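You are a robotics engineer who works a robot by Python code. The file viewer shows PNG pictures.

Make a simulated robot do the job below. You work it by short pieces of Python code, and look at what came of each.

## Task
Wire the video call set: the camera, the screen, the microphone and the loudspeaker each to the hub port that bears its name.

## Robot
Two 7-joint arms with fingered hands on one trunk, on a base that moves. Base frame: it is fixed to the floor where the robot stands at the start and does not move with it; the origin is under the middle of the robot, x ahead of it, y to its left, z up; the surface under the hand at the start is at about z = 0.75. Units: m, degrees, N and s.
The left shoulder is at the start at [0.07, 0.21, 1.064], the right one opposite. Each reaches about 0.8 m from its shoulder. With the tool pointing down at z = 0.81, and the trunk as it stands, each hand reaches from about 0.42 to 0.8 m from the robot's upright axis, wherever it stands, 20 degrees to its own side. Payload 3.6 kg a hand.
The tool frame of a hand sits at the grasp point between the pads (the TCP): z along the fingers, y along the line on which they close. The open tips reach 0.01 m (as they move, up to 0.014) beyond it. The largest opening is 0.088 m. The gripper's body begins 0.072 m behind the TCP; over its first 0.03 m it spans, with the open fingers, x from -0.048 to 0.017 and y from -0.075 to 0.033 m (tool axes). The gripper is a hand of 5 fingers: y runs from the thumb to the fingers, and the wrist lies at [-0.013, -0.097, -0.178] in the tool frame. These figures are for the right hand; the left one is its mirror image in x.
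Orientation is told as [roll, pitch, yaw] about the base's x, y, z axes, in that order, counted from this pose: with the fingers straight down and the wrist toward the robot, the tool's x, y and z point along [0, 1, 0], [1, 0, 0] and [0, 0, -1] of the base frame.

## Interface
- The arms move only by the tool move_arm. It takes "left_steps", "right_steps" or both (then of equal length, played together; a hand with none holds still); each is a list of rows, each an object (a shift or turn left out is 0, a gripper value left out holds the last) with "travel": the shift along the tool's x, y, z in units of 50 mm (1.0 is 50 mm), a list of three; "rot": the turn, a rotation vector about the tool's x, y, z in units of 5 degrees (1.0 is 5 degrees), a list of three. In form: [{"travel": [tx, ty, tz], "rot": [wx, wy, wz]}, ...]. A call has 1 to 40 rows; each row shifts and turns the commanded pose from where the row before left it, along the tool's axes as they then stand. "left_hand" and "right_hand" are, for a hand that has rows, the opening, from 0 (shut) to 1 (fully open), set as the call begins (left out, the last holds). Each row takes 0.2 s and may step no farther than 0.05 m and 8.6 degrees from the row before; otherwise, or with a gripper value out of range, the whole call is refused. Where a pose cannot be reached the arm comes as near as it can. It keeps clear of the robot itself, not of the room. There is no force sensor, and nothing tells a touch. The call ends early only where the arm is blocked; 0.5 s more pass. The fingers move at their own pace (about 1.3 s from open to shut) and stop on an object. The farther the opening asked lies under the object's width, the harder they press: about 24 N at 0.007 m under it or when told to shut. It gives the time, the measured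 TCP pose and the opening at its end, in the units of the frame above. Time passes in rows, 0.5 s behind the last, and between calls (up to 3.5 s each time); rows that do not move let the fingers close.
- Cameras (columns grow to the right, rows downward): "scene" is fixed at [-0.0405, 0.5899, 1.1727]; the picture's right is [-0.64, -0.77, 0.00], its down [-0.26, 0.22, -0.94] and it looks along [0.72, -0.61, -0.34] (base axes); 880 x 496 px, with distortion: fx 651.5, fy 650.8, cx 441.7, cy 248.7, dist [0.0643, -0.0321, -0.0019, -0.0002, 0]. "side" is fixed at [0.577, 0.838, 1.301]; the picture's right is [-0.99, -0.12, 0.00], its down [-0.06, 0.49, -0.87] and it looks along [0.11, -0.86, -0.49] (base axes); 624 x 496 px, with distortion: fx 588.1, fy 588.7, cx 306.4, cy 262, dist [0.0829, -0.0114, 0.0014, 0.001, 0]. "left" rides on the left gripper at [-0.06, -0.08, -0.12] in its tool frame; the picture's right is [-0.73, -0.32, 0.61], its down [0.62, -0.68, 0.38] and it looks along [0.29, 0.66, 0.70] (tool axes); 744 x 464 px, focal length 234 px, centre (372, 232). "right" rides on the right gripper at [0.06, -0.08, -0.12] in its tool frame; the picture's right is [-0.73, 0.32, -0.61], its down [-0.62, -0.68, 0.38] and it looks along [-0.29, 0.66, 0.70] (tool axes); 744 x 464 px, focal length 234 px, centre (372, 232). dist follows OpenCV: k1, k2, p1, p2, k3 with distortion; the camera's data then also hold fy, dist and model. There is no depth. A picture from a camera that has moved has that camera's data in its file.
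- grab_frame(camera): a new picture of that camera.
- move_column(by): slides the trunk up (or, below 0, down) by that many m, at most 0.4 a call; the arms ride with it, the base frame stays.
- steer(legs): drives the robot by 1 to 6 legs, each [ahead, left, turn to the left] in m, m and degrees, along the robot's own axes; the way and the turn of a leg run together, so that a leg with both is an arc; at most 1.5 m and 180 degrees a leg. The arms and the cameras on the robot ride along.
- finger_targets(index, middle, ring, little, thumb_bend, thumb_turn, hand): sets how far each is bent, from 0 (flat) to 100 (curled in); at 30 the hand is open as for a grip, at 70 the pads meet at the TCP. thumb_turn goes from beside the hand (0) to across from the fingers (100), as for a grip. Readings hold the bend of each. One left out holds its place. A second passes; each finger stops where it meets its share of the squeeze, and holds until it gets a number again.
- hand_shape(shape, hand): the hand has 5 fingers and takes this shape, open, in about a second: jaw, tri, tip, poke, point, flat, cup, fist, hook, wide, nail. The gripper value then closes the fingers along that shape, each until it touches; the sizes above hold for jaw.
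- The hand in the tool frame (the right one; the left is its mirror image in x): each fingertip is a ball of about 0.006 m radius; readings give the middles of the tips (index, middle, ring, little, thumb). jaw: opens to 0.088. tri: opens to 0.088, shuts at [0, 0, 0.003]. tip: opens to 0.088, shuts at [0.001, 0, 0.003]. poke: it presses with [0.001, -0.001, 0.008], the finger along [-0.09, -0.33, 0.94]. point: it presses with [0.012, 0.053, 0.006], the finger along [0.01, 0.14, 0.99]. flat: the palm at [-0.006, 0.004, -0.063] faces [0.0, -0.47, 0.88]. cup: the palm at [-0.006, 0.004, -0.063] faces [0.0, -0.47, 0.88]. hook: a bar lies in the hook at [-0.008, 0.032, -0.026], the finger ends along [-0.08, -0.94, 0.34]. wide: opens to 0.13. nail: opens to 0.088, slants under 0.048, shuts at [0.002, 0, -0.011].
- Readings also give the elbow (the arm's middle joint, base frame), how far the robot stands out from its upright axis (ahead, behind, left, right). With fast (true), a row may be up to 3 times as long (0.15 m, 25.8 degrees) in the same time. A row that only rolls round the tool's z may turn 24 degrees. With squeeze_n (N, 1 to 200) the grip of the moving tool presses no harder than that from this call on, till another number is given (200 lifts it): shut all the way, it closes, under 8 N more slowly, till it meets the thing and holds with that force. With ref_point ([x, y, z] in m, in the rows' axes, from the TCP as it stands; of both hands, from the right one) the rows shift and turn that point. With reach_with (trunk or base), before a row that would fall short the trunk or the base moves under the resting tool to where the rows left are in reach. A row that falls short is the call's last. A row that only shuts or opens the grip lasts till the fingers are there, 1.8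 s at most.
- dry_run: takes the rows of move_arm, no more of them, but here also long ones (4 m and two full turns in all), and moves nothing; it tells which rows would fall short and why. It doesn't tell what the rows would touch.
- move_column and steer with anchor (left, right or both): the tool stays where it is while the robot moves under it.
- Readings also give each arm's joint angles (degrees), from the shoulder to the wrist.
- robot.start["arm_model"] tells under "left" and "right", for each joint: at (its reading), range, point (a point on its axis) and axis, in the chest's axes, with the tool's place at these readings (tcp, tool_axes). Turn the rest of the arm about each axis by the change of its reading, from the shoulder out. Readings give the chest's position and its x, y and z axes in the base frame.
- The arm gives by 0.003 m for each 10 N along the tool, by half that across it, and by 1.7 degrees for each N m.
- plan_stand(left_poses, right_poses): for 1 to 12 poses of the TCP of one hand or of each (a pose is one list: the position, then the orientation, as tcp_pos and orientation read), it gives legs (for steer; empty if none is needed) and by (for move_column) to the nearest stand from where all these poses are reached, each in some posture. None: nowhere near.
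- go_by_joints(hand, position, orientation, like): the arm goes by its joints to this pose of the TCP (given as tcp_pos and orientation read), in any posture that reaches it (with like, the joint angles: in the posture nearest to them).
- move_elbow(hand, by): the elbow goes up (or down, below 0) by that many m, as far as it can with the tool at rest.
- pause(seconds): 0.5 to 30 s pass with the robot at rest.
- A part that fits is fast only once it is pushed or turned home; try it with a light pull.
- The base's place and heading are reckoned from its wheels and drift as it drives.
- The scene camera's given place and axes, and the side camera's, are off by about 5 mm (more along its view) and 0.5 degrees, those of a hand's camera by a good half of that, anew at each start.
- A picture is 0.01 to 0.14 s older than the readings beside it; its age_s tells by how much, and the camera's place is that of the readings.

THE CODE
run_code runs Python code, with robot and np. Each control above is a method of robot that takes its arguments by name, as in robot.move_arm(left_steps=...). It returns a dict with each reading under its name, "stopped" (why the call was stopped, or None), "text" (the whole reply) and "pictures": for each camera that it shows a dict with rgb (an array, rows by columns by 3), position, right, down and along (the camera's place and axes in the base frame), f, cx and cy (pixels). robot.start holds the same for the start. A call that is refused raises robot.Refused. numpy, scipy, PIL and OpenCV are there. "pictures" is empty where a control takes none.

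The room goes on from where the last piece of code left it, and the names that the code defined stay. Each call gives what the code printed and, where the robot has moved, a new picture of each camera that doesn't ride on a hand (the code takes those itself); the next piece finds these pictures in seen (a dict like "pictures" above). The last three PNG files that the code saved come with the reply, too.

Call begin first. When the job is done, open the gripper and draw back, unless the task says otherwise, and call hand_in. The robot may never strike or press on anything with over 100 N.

Request:
begin()

```text
The code runs in /workdir/runs/start0.
time_s: 0.0
left_tcp_pos: [0.4518, 0.3452, 1.0734]
left_orientation: [-0.2, 0.0, -0.1]
left_gripper_width: 0.0876
left_shape: jaw
left_bend: [30.0, 30.0, 30.0, 30.0, 30.0, 97.0]
left_fingertips: [[-0.0052, 0.0495, 0.0025], [0.0089, 0.0501, 0.0035], [0.0232, 0.0499, -0.0003], [0.0364, 0.0485, -0.0157], [0.0006, -0.0505, 0.0006]]
left_joint angles: [0.8, 114.0, 20.8, 115.3, 100.8, -66.2, 34.7]
left_elbow: [0.0928, 0.4875, 1.1981]
right_tcp_pos: [0.5672, -0.0299, 0.9772]
right_orientation: [-0.1, 0.1, 0.0]
right_gripper_width: 0.0878
right_shape: jaw
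right_bend: [30.0, 30.0, 30.0, 30.0, 30.0, 97.0]
right_fingertips: [[0.0055, 0.0488, 0.0014], [-0.0084, 0.0502, 0.0027], [-0.0231, 0.0502, 0.0001], [-0.035, 0.0481, -0.0158], [-0.0003, -0.0506, 0.0008]]
right_joint angles: [105.1, 24.6, -92.6, 96.6, 68.6, -80.9, 74.1]
right_elbow: [0.3511, -0.3123, 1.1371]
trunk travel left (down, up): [-0.6, 0.34]
robot x, y, heading: [0.0, -0.0027, -0.2]
stands out: [0.632, 0.267, 0.564, 0.371]
chest position: [0.0023, 0.001, 1.0641]
chest axes: [[1.0, 0.0, -0.0025], [0.0, 1.0, -0.0011], [0.0025, 0.0011, 1.0]]
at 0 s; pictures: scene, side
```

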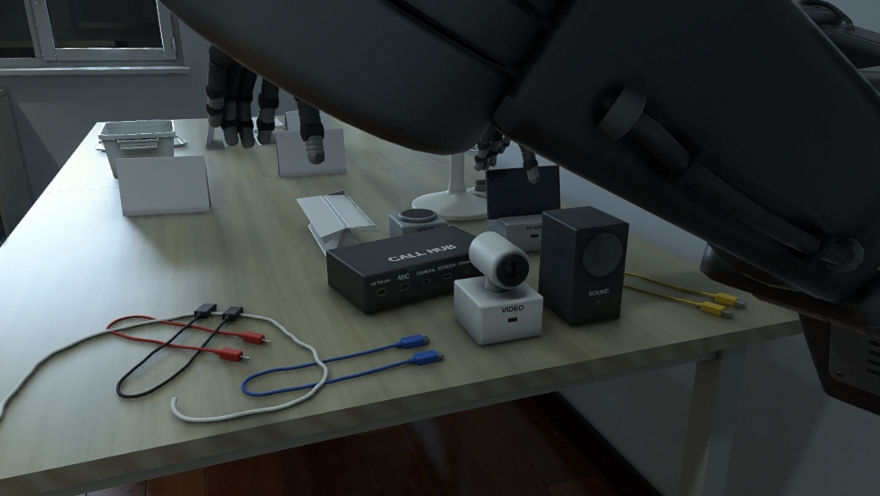

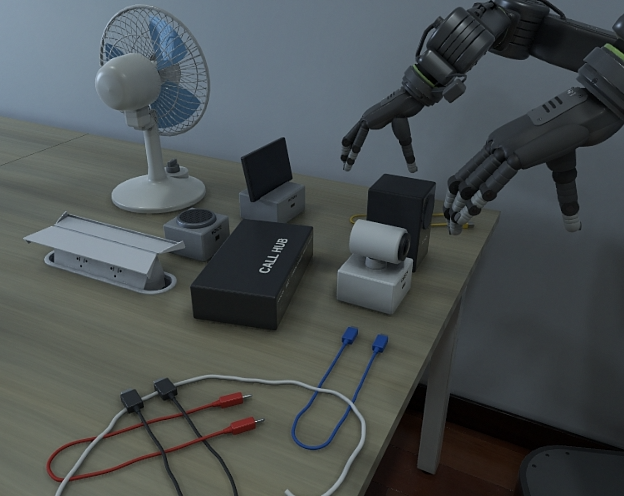

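```python
import numpy as np, cv2, json
from PIL import Image
print(robot.start.keys())
print(json.dumps(robot.start['arm_model'],default=str))
def show(name, rgb, scale=1, box=None, gain=1.0):
    a=rgb
    if box: a=a[box[1]:box[3],box[0]:box[2]]
    if gain!=1: a=(255*(a/255.)**(1/gain)).astype(np.uint8)
    a=cv2.resize(a,None,fx=scale,fy=scale,interpolation=cv2.INTER_CUBIC)
    Image.fromarray(a).save(name)
l=robot.grab_frame(camera='left'); r=robot.grab_frame(camera='right')
print(l.keys()); print(l['text'])
for k,p in list(l['pictures'].items())+list(r['pictures'].items())+list(robot.start['pictures'].items()):
    print(k,{a:b for a,b in p.items() if a!='rgb'})
show('l.png',l['pictures']['left']['rgb'],2,gain=1.3)
show('r.png',r['pictures']['right']['rgb'],2,gain=1.3)
show('s.png',robot.start['pictures']['scene']['rgb'],3,(300,150,780,400),gain=1.5)
```

```text
dict_keys(['stopped', 'text', 'time_s', 'left_tcp_pos', 'left_orientation', 'left_gripper_width', 'left_shape', 'left_bend', 'left_fingertips', 'left_joint angles', 'left_elbow', 'right_tcp_pos', 'right_orientation', 'right_gripper_width', 'right_shape', 'right_bend', 'right_fingertips', 'right_joint angles', 'right_elbow', 'trunk travel left (down, up)', 'robot x, y, heading', 'stands out', 'chest position', 'chest axes', 'pictures', 'arm_model'])
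{"left": {"at": [0.82, 113.99, 20.8, 115.3, 100.81, -66.22, 34.74], "range": [[-66.0, 170.0], [-23.0, 147.0], [-147.0, 147.0], [2.0, 144.0], [-164.0, 164.0], [-81.0, 81.0], [-172.0, 172.0]], "point": [[0.0673, 0.1412, 0.0005], [0.0673, 0.2091, 0.0005], [0.0667, 0.2932, 0.038], [0.0923, 0.4851, 0.1355], [0.1822, 0.4587, 0.1628], [0.3492, 0.3556, 0.1892], [0.3824, 0.3556, 0.1454]], "axis": [[0.0, -1.0, -0.0011], [0.9999, 0.0, 0.0169], [0.0069, -0.9132, -0.4076], [0.3695, 0.3811, -0.8475], [-0.8431, 0.5211, -0.1332], [-0.4532, -0.8216, -0.3457], [-0.605, -0.0013, 0.7962]], "slides": [false, false, false, false, false, false, false], "tcp": [0.4467, 0.3432, 0.0118], "tool_axes": [[-0.0006, 1.0, 0.0012], [1.0, 0.0006, 0.004], [0.004, 0.0012, -1.0]]}, "right": {"at": [105.08, 24.64, -92.62, 96.58, 68.57, -80.93, 74.14], "range": [[-66.0, 170.0], [-23.0, 147.0], [-147.0, 147.0], [2.0, 144.0], [-164.0, 164.0], [-81.0, 81.0], [-172.0, 172.0]], "point": [[0.0673, -0.1435, 0.0002], [0.0673, -0.2114, 0.0001], [0.148, -0.2498, 0.022], [0.3484, -0.313, 0.0751], [0.4041, -0.2335, 0.0858], [0.4656, -0.0454, 0.0934], [0.4989, -0.0454, 0.0496]], "axis": [[0.0, -1.0, -0.0011], [0.2626, 0.001, -0.9649], [0.8771, -0.4171, 0.2383], [-0.244, 0.0405, 0.9689], [0.3106, 0.9498, 0.0385], [0.7661, -0.2741, 0.5814], [0.6046, 0.0004, -0.7965]], "slides": [false, false, false, false, false, false, false], "tcp": [0.5631, -0.0327, -0.084], "tool_axes": [[0.0004, 1.0, 0.0009], [1.0, -0.0004, 0.0036], [0.0036, 0.0009, -1.0]]}}
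dict_keys(['stopped', 'text', 'taken', 'pictures'])
taken
left {'position': array([0.3735, 0.2851, 1.1938]), 'right': array([-0.3235, -0.7265, -0.6063]), 'down': array([-0.6822,  0.6231, -0.3825]), 'along': array([ 0.6557,  0.2898, -0.6972]), 'f': 233.8, 'cx': 372.0, 'cy': 232.0, 'age_s': 0.023}
right {'position': array([0.4885, 0.0305, 1.0978]), 'right': array([ 0.3223, -0.7245,  0.6093]), 'down': array([-0.6821, -0.6239, -0.3813]), 'along': array([ 0.6564, -0.2928, -0.6952]), 'f': 233.8, 'cx': 372.0, 'cy': 232.0, 'age_s': 0.03}
scene {'position': array([-0.0405,  0.5899,  1.1727]), 'right': array([-0.6426, -0.7662,  0.    ]), 'down': array([-0.2574,  0.2158, -0.9419]), 'along': array([ 0.7217, -0.6052, -0.3359]), 'f': 651.5, 'cx': 441.7, 'cy': 248.7, 'fy': 650.8, 'dist': array([ 0.0643, -0.0321, -0.0019, -0.0002,  0.    ]), 'model': 'radial', 'age_s': 0.078}
right {'position': array([0.4885, 0.0305, 1.0978]), 'right': array([ 0.3223, -0.7245,  0.6093]), 'down': array([-0.6821, -0.6239, -0.3813]), 'along': array([ 0.6564, -0.2928, -0.6952]), 'f': 233.8, 'cx': 372.0, 'cy': 232.0, 'age_s': 0.03}
left {'position': array([0.3735, 0.2851, 1.1938]), 'right': array([-0.3235, -0.7265, -0.6063]), 'down': array([-0.6822,  0.6231, -0.3825]), 'along': array([ 0.6557,  0.2898, -0.6972]), 'f': 233.8, 'cx': 372.0, 'cy': 232.0, 'age_s': 0.023}
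side {'position': array([0.577, 0.838, 1.301]), 'right': array([-0.9923, -0.1235,  0.    ]), 'down': array([-0.0609,  0.4896, -0.8698]), 'along': array([ 0.1074, -0.8631, -0.4934]), 'f': 588.1, 'cx': 306.4, 'cy': 262.0, 'fy': 588.7, 'dist': array([ 0.0829, -0.0114,  0.0014,  0.001 ,  0.    ]), 'model': 'radial', 'age_s': 0.079}
at 0 s; pictures: l.png, r.png, s.png
```

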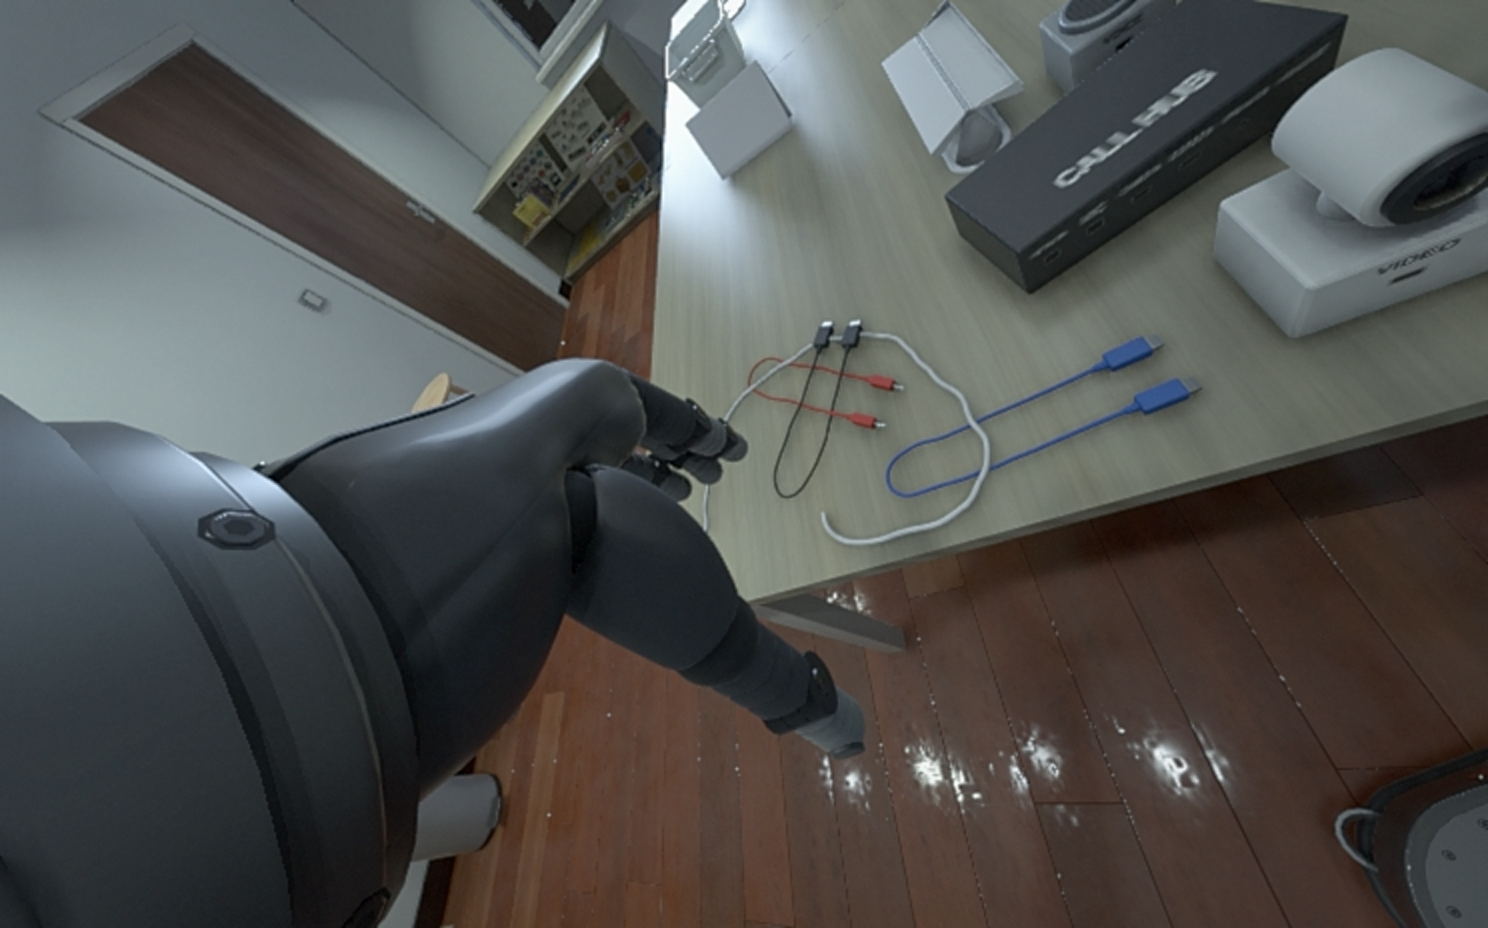

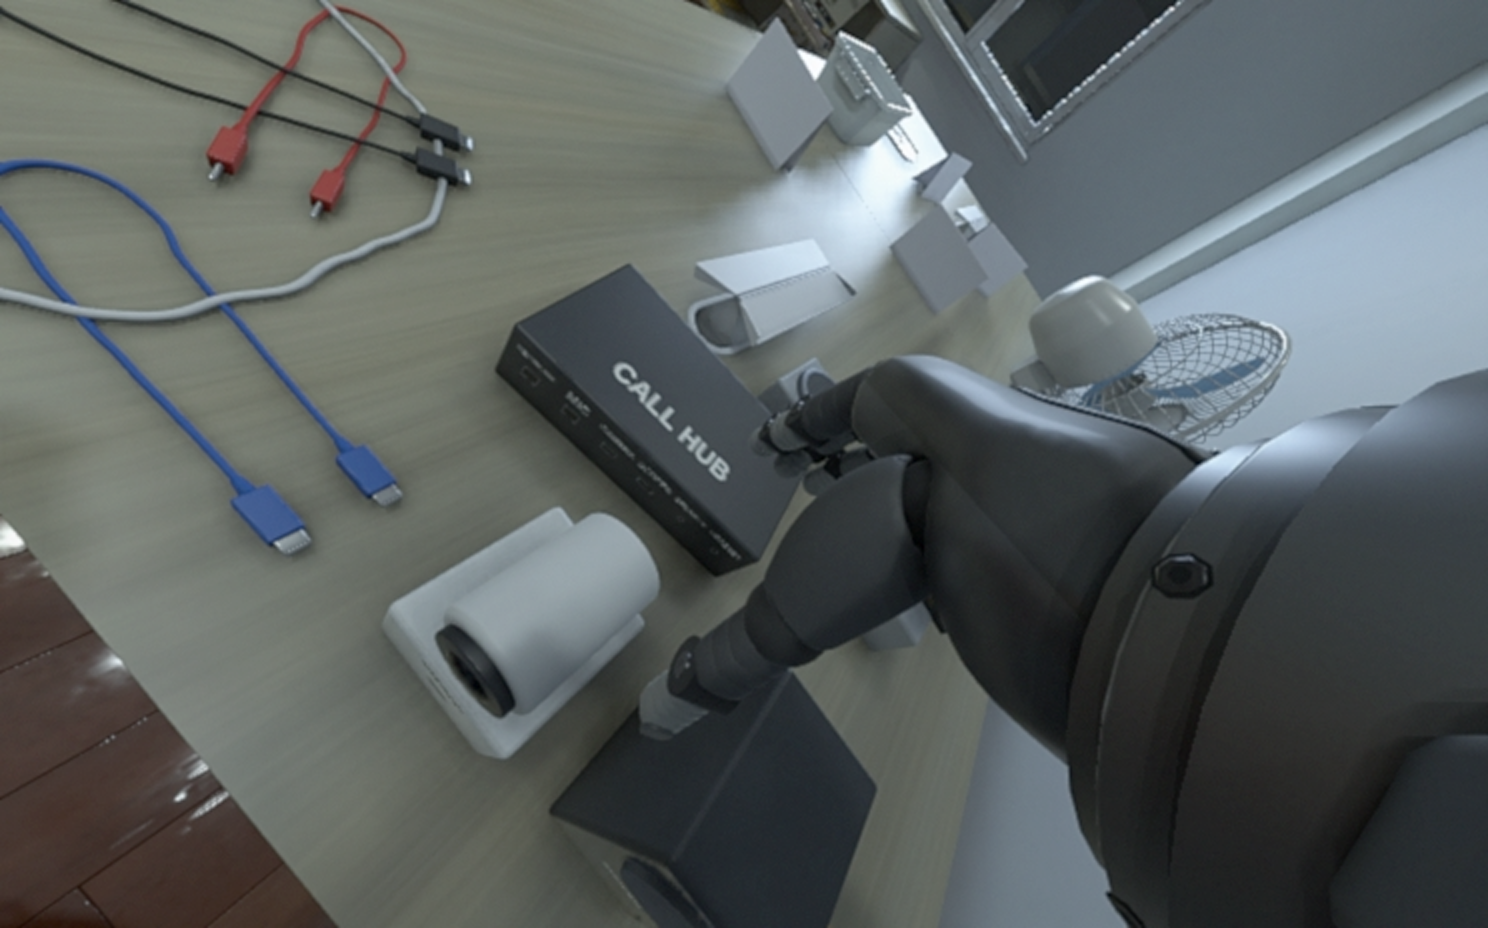

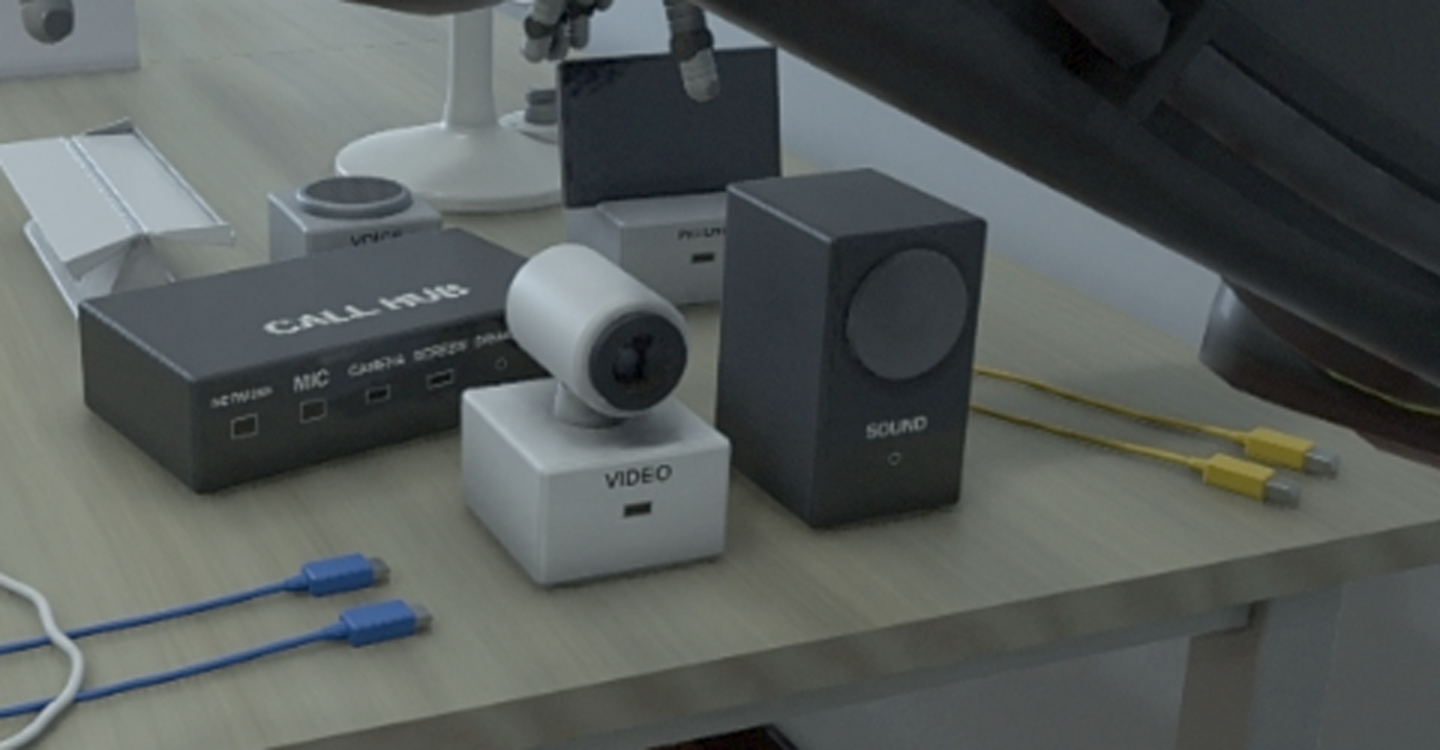

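```python
import time, os, pickle
print(os.getcwd())
from scipy.spatial.transform import Rotation as Rot
from scipy.optimize import least_squares
R0=np.array([[0,1,0],[1,0,0],[0,0,-1.]]).T
def o2R(o): return Rot.from_euler('xyz',o,degrees=True).as_matrix()@R0
def R2o(R): return Rot.from_matrix(R@R0.T).as_euler('xyz',degrees=True)
def camR(p): return np.array([p['right'],p['down'],p['along']])
def proj(p,X):
    X=np.atleast_2d(np.array(X,float)); c=(X-p['position'])@camR(p).T
    x=c[:,0]/c[:,2]; y=c[:,1]/c[:,2]
    if 'dist' in p:
        k1,k2,p1,p2,k3=p['dist']; r2=x*x+y*y; s=1+k1*r2+k2*r2*r2+k3*r2**3
        x,y=x*s+2*p1*x*y+p2*(r2+2*x*x), y*s+p1*(r2+2*y*y)+2*p2*x*y
    return np.squeeze(np.c_[p['f']*x+p['cx'],p.get('fy',p['f'])*y+p['cy']])
def ray(p,uv):
    K=np.array([[p['f'],0,p['cx']],[0,p.get('fy',p['f']),p['cy']],[0,0,1]])
    n=cv2.undistortPoints(np.array([[uv]],float),K,np.array(p.get('dist',np.zeros(5)),float))[0,0]
    d=camR(p).T@np.array([n[0],n[1],1]); return d/np.linalg.norm(d)
def onz(p,uv,z):
    d=ray(p,uv); return p['position']+d*(z-p['position'][2])/d[2]
def tri(obs):
    A=np.zeros((3,3));b=np.zeros(3)
    for p,uv in obs:
        d=ray(p,uv);M=np.eye(3)-np.outer(d,d);A+=M;b+=M@p['position']
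    X=np.linalg.solve(A,b)
    r=least_squares(lambda X:np.concatenate([proj(p,X)-uv for p,uv in obs]),X)
    return r.x, np.round(r.fun,1)
np.set_printoptions(precision=4,suppress=True,linewidth=160)
P0=robot.start['pictures']; sc=P0['scene']; sd=P0['side']; L0=l['pictures']['left']; Rr0=r['pictures']['right']
print('hub front-left-bottom',tri([(sc,(366,314)),(sd,(276,330)),(L0,(515,146)),(Rr0,(248,185))]))
print('hub front-left-top',tri([(sc,(364,276)),(sd,(277,298)),(L0,(511.5,127)),(Rr0,(258,162.5))]))
print('hub back-left-top',tri([(sc,(326.5,250)),(sd,(191,286)),(L0,(473,97)),(Rr0,(314.5,132))]))
print('hub front-right-top',tri([(sd,(313,226)),(L0,(673.5,8)),(Rr0,(378,280))]))
print('cam front-left-bottom',tri([(sc,(480.5,345.5)),(sd,(395,315)),(L0,(647,168))]))
show('s2.png',sd['rgb'],4,(140,120,500,370),gain=1.5)
```

```text
/workdir/runs/start0
hub front-left-bottom (array([0.7131, 0.1063, 0.7552]), array([-0.2, -2. ,  1.7,  1.7, -2.7,  0. ,  0.9,  2.1]))
hub front-left-top (array([0.7103, 0.1069, 0.8161]), array([ 0.9, -1.1,  1.5,  1.1, -4.6, -1.1,  0.1,  2.4]))
hub back-left-top (array([0.8477, 0.0904, 0.8154]), array([-0.2, -1.3,  1.7,  1.7, -2.9, -0.4,  1.3,  1.5]))
hub front-right-top (array([ 0.6803, -0.1365,  0.8185]), array([ 3. ,  1.6, -3.3, -1.4,  2. ,  2.6]))
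cam front-left-bottom (array([0.5312, 0.0369, 0.7516]), array([ 2.5, -1.4,  0.4,  1.6, -1.6, -0.1]))
at 0 s; pictures: s2.png
```

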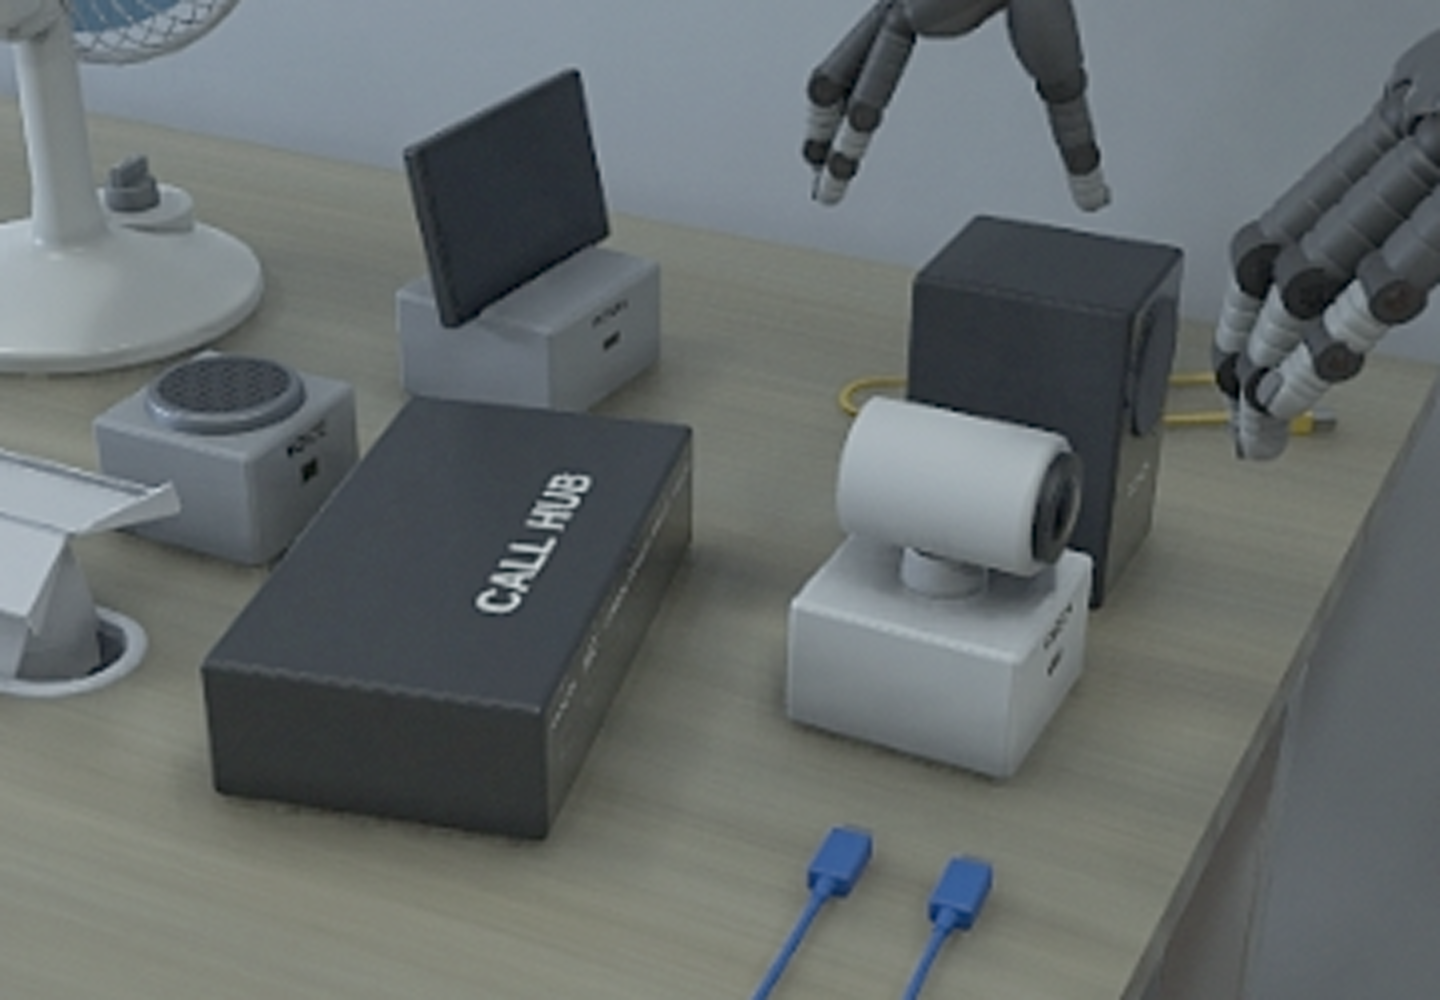

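```python
AM=robot.start['arm_model']
ST={k:v for k,v in robot.start.items()}
def upd(res):
    for k,v in res.items():
        if k!='pictures': ST[k]=v
    if res.get('stopped'): print('STOPPED:',res['stopped'])
    return res
def pose(h): return np.array(ST[h+'_tcp_pos'],float), o2R(ST[h+'_orientation'])
CMD={h:pose(h) for h in ('left','right')}
def resync(h=None):
    for k in ([h] if h else ['left','right']): CMD[k]=pose(k)
def mkrows(p0,Ra,p1,Rb,step=0.03,rstep=6,n=None):
    rv=Rot.from_matrix(Ra.T@Rb).as_rotvec()
    if n is None: n=int(max(1,np.ceil(np.linalg.norm(p1-p0)/step),np.ceil(np.degrees(np.linalg.norm(rv))/rstep)))
    rows=[];Rc=Ra.copy()
    for i in range(n):
        rows.append({'travel':[float(x) for x in Rc.T@(p1-p0)/n/0.05],'rot':[float(x) for x in np.degrees(rv)/n/5]})
        Rc=Rc@Rot.from_rotvec(rv/n).as_matrix()
    return rows
def fk(h,q,chest=None):
    m=AM[h]; T=np.eye(4); pts=[]
    for i in range(7):
        a=np.array(m['axis'][i]);a=a/np.linalg.norm(a);p=np.array(m['point'][i])
        pts.append((T@np.r_[p,1])[:3])
        Rj=Rot.from_rotvec(a*np.radians(q[i]-m['at'][i])).as_matrix()
        Tj=np.eye(4);Tj[:3,:3]=Rj;Tj[:3,3]=p-Rj@p;T=T@Tj
    tcp=(T@np.r_[m['tcp'],1])[:3];R=T[:3,:3]@np.array(m['tool_axes']).T
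    if chest is None: chest=(np.array(ST['chest position']),np.array(ST['chest axes']).T)
    c,C=chest
    return c+C@tcp, C@R, np.array([c+C@p for p in pts])
for h in CMD: print(h,fk(h,ST[h+'_joint angles'])[:2],pose(h))
def ortho(p,z,x0=0.35,x1=1.15,y0=-0.6,y1=0.8,res=0.001):
    xs=np.arange(x1,x0,-res);ys=np.arange(y1,y0,-res)
    X,Y=np.meshgrid(xs,ys,indexing='ij');Pw=np.c_[X.ravel(),Y.ravel(),np.full(X.size,z)]
    uv=proj(p,Pw).astype(np.float32); dep=(Pw-p['position'])@p['along']; uv[dep<0.01]=-10
    return cv2.remap(p['rgb'],uv[:,0].reshape(X.shape),uv[:,1].reshape(X.shape),cv2.INTER_CUBIC)
def grid(img,x0=0.35,x1=1.15,y0=-0.6,y1=0.8,res=0.001,d=0.1,gain=1.4):
    img=(255*(img/255.)**(1/gain)).astype(np.uint8).copy()
    for x in np.arange(np.ceil(x0/d)*d,x1,d):
        v=int(round((x1-x)/res));cv2.line(img,(0,v),(img.shape[1],v),(255,255,0),1);cv2.putText(img,'%.2f'%x,(2,v-2),0,0.45,(255,0,0),1)
    for y in np.arange(np.ceil(y0/d)*d,y1,d):
        u=int(round((y1-y)/res));cv2.line(img,(u,0),(u,img.shape[0]),(255,255,0),1);cv2.putText(img,'%.2f'%y,(u+2,12),0,0.45,(255,0,0),1)
    return img
Image.fromarray(grid(ortho(sc,0.752))).save('o1.png')
Image.fromarray(grid(ortho(sd,0.752))).save('o2.png')
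```

```text
left (array([0.4491, 0.3442, 1.0743]), array([[ 0.0001,  1.    ,  0.0015],
       [ 1.    , -0.    ,  0.0007],
       [ 0.0007,  0.0015, -1.    ]])) (array([0.4518, 0.3452, 1.0734]), array([[ 0.0017,  1.    , -0.    ],
       [ 1.    , -0.0017, -0.0035],
       [-0.0035,  0.    , -1.    ]]))
right (array([ 0.5649, -0.0312,  0.9789]), array([[-0.0016,  1.    ,  0.0012],
       [ 1.    ,  0.0016, -0.    ],
       [-0.    ,  0.0012, -1.    ]])) (array([ 0.5672, -0.0299,  0.9772]), array([[-0.    ,  1.    , -0.0017],
       [ 1.    ,  0.    , -0.0017],
       [-0.0017, -0.0017, -1.    ]]))
at 0 s; pictures: o1.png, o2.png
```

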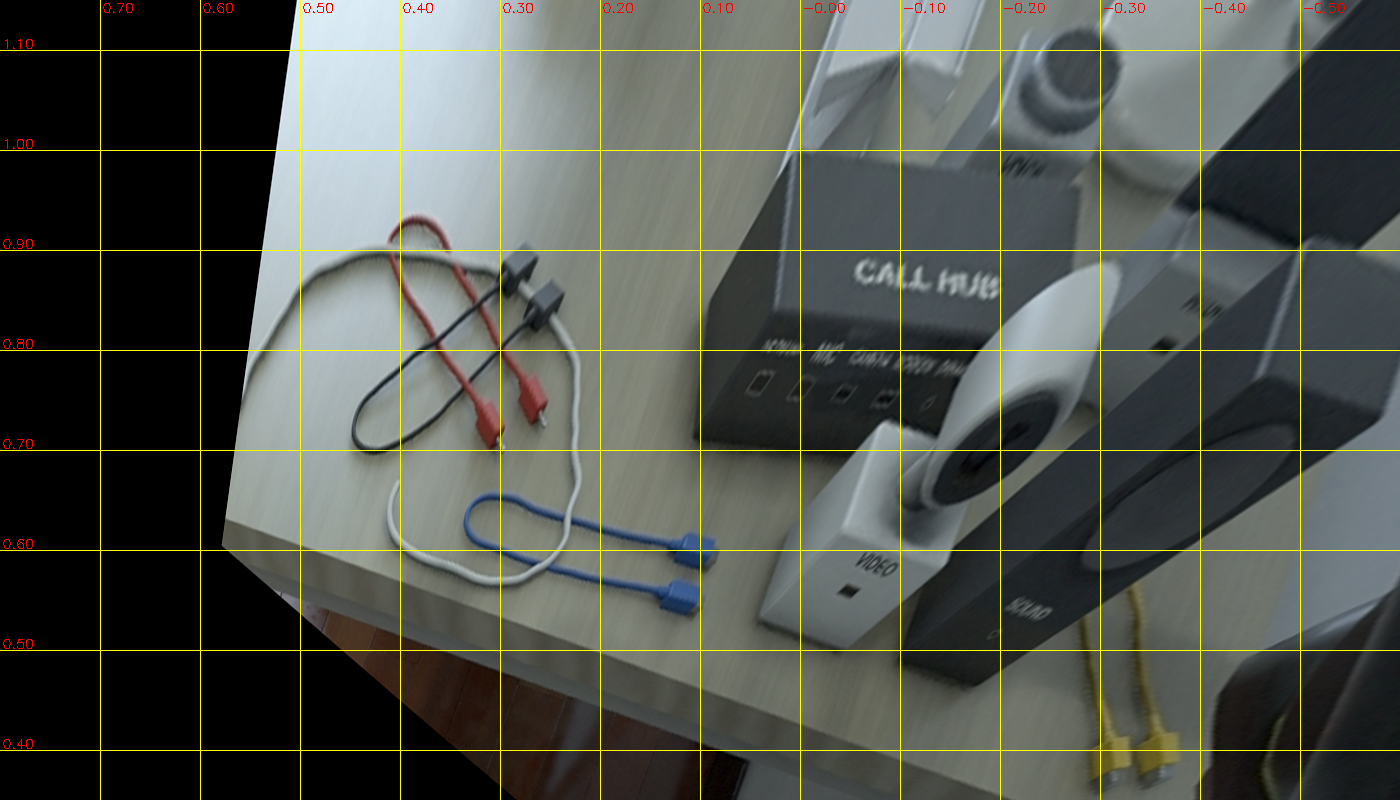

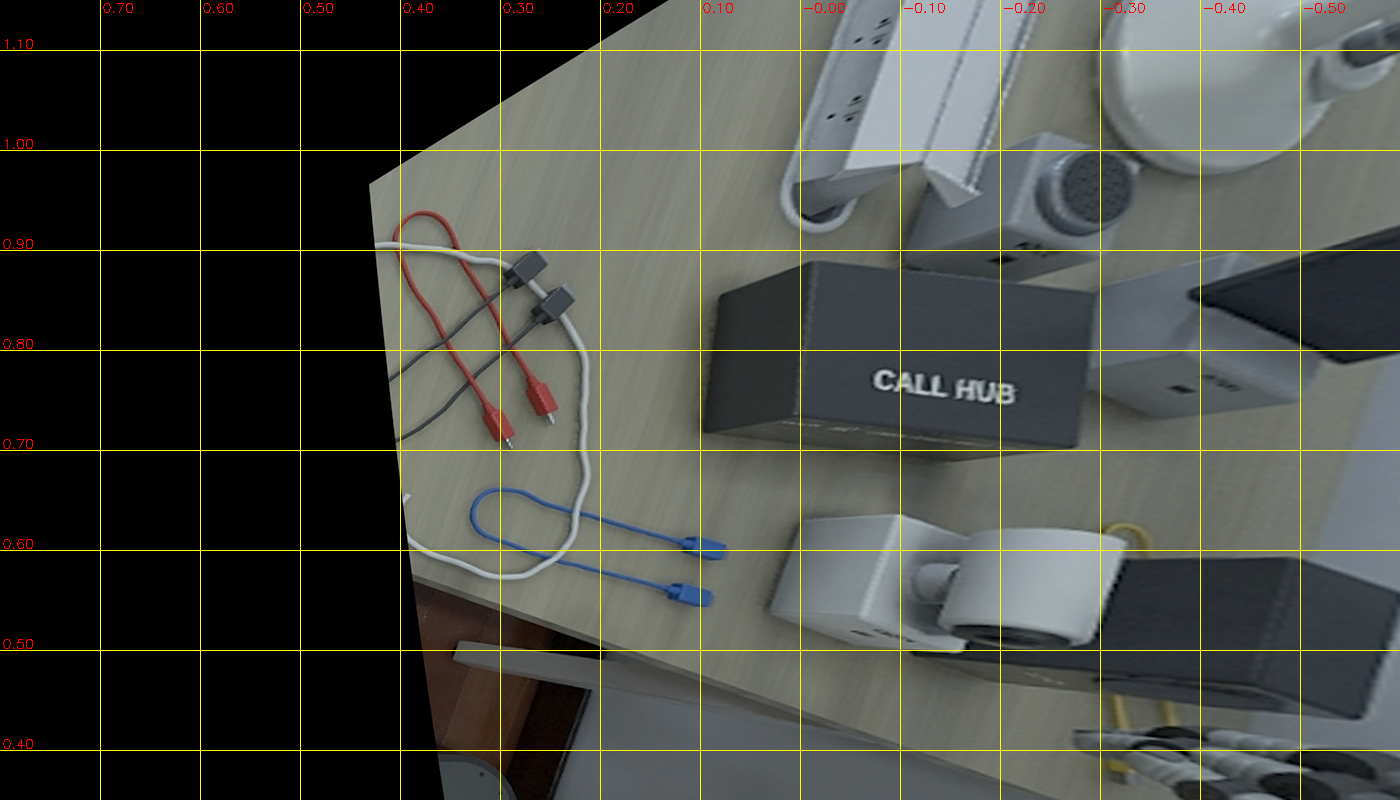

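```python
SN=[]
def snap(h,tag=''):
    p=robot.grab_frame(camera=h)['pictures'][h]
    p=dict(p); p['cam']=h; p['tag']=tag; p['id']=len(SN); p['t']=ST['time_s']
    for k in ('left','right'): p[k+'_pose']=pose(k)
    p['base']=list(ST['robot x, y, heading'])
    SN.append(p); return p
def goto(h,p=None,R=None,step=0.03,rstep=6,n=None,check=True,hold=0,quiet=False,**kw):
    p0,Ra=CMD[h]
    p=p0 if p is None else np.array(p,float)
    R=Ra if R is None else (o2R(R) if np.array(R).shape==(3,) else R)
    rows=mkrows(p0,Ra,p,R,step,rstep,n)+[{'travel':[0,0,0],'rot':[0,0,0]}]*hold
    assert len(rows)<=40
    if check:
        d=robot.dry_run(**{h+'_steps':rows})
        if not dry_ok(d): print('DRY:',d['text']); raise RuntimeError('dry run fails')
    res=upd(robot.move_arm(**{h+'_steps':rows},**kw))
    CMD[h]=(p.copy(),R.copy())
    m,Rm=pose(h); e=m-p; er=np.degrees(Rot.from_matrix(Rm@R.T).as_rotvec())
    if not quiet: print(h,'at',m,np.round(R2o(Rm),1),'err mm',np.round(e*1000,1),'deg',np.round(er,1),'w',ST[h+'_gripper_width'],'t',ST['time_s'])
    if res.get('stopped'): resync(h)
    return res
rows=mkrows(*CMD['left'],np.array([0.55,0.30,1.0]),o2R([0,0,0]))
d=robot.dry_run(left_steps=rows); print(d)
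rows=mkrows(*CMD['left'],np.array([1.15,0.30,1.0]),o2R([0,0,0]))
d=robot.dry_run(left_steps=rows); print(d)
```

```text
{'stopped': None, 'text': 'every row is in reach\nleft fingertips at the last pose, as now bent (base frame): [[0.598, 0.295, 0.998], [0.599, 0.309, 0.997], [0.599, 0.323, 1.0], [0.597, 0.336, 1.016], [0.499, 0.3, 0.999]]', 'every row is in reach': '', 'left fingertips at the last pose, as now bent (base frame)': [[0.598, 0.295, 0.998], [0.599, 0.309, 0.997], [0.599, 0.323, 1.0], [0.597, 0.336, 1.016], [0.499, 0.3, 0.999]], 'pictures': {}}
{'stopped': None, 'text': 'left hand would fall short: row 9, 10, 11, 12, 13, 14, 15, 16, 17, 18, 19, 20, 21, 22, 23, 24 (row 9: joint 1, 2 at its end (1 is at the shoulder); short by 0.006 m and 0.0 degrees; no clear posture reaches the last pose from here; it does with the base 0.45 m ahead and 0.0 to the left; with reach_with the robot looks for a place from which the rows are in reach)\nleft fingertips at the last pose, as now bent (base frame): [[1.198, 0.296, 0.997], [1.199, 0.31, 0.996], [1.199, 0.324, 0.999], [1.197, 0.337, 1.015], [1.099, 0.301, 0.998]]', 'left hand would fall short': 'row 9, 10, 11, 12, 13, 14, 15, 16, 17, 18, 19, 20, 21, 22, 23, 24 (row 9: joint 1, 2 at its end (1 is at the shoulder); short by 0.006 m and 0.0 degrees; no clear posture reaches the last pose from here; it does with the base 0.45 m ahead and 0.0 to the left; with reach_with the robot looks for a place from which the rows are in reach)', 'left fingertips at the last pose, as now bent (base frame)': [[1.198, 0.296, 0.997], [1.199, 0.31, 0.996], [1.199, 0.324, 0.999], [1.197, 0.337, 1.015], [1.099, 0.301, 0.998]], 'pictures': {}}
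at 0 s; pictures: scene, side
```

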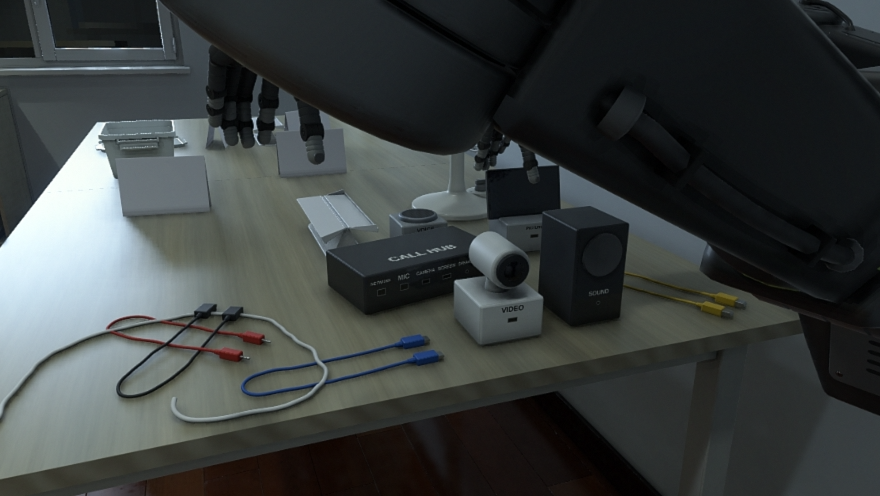

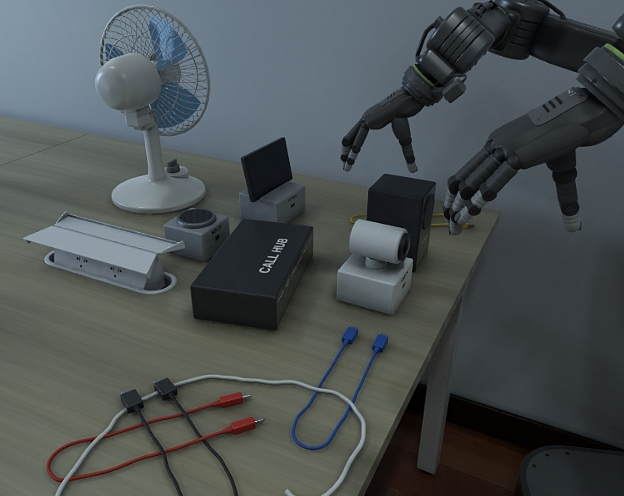

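```python
def dry_ok(d): return 'every row is in reach' in d['text']
snap('left','start'); snap('right','start')
goto('right',[0.52,-0.25,1.0],[0,0,0]); a=snap('right','s1')
goto('right',[0.62,-0.30,0.99],[0,0,-20]); b=snap('right','s2')
print(ST['right_joint angles'])
goto('left',[0.62,0.25,0.92],[0,0,-15]); c=snap('left','s3')
print(ST['left_joint angles'])
show('a.png',a['rgb'],2,gain=1.4);show('b.png',b['rgb'],2,gain=1.4);show('c.png',c['rgb'],2,gain=1.4)
```

```text
STOPPED: stopped in row 8 (right hand): the arm was blocked; the commanded pose is now the measured one
right at [ 0.5289 -0.2163  0.9968] [-0.   0.1  0.1] err mm [ 8.9 33.7 -3.2] deg [-0.   0.1  0.1] w 0.0879 t 2.2
right at [ 0.6203 -0.3014  0.9898] [ -0.   -0.1 -20. ] err mm [ 0.3 -1.4 -0.2] deg [-0.  -0.1 -0. ] w 0.0879 t 3.8
[117.5, 49.6, -111.0, 88.3, 75.6, -70.9, 60.7]
left at [0.6161 0.2511 0.9189] [  0.1  -0.1 -14.9] err mm [-3.9  1.1 -1.1] deg [ 0.1 -0.1  0.1] w 0.0876 t 6.9
[-50.6, 138.5, 35.9, 91.1, 103.6, -31.9, 26.0]
at 7 s; pictures: scene, side, a.png, b.png, c.png
```

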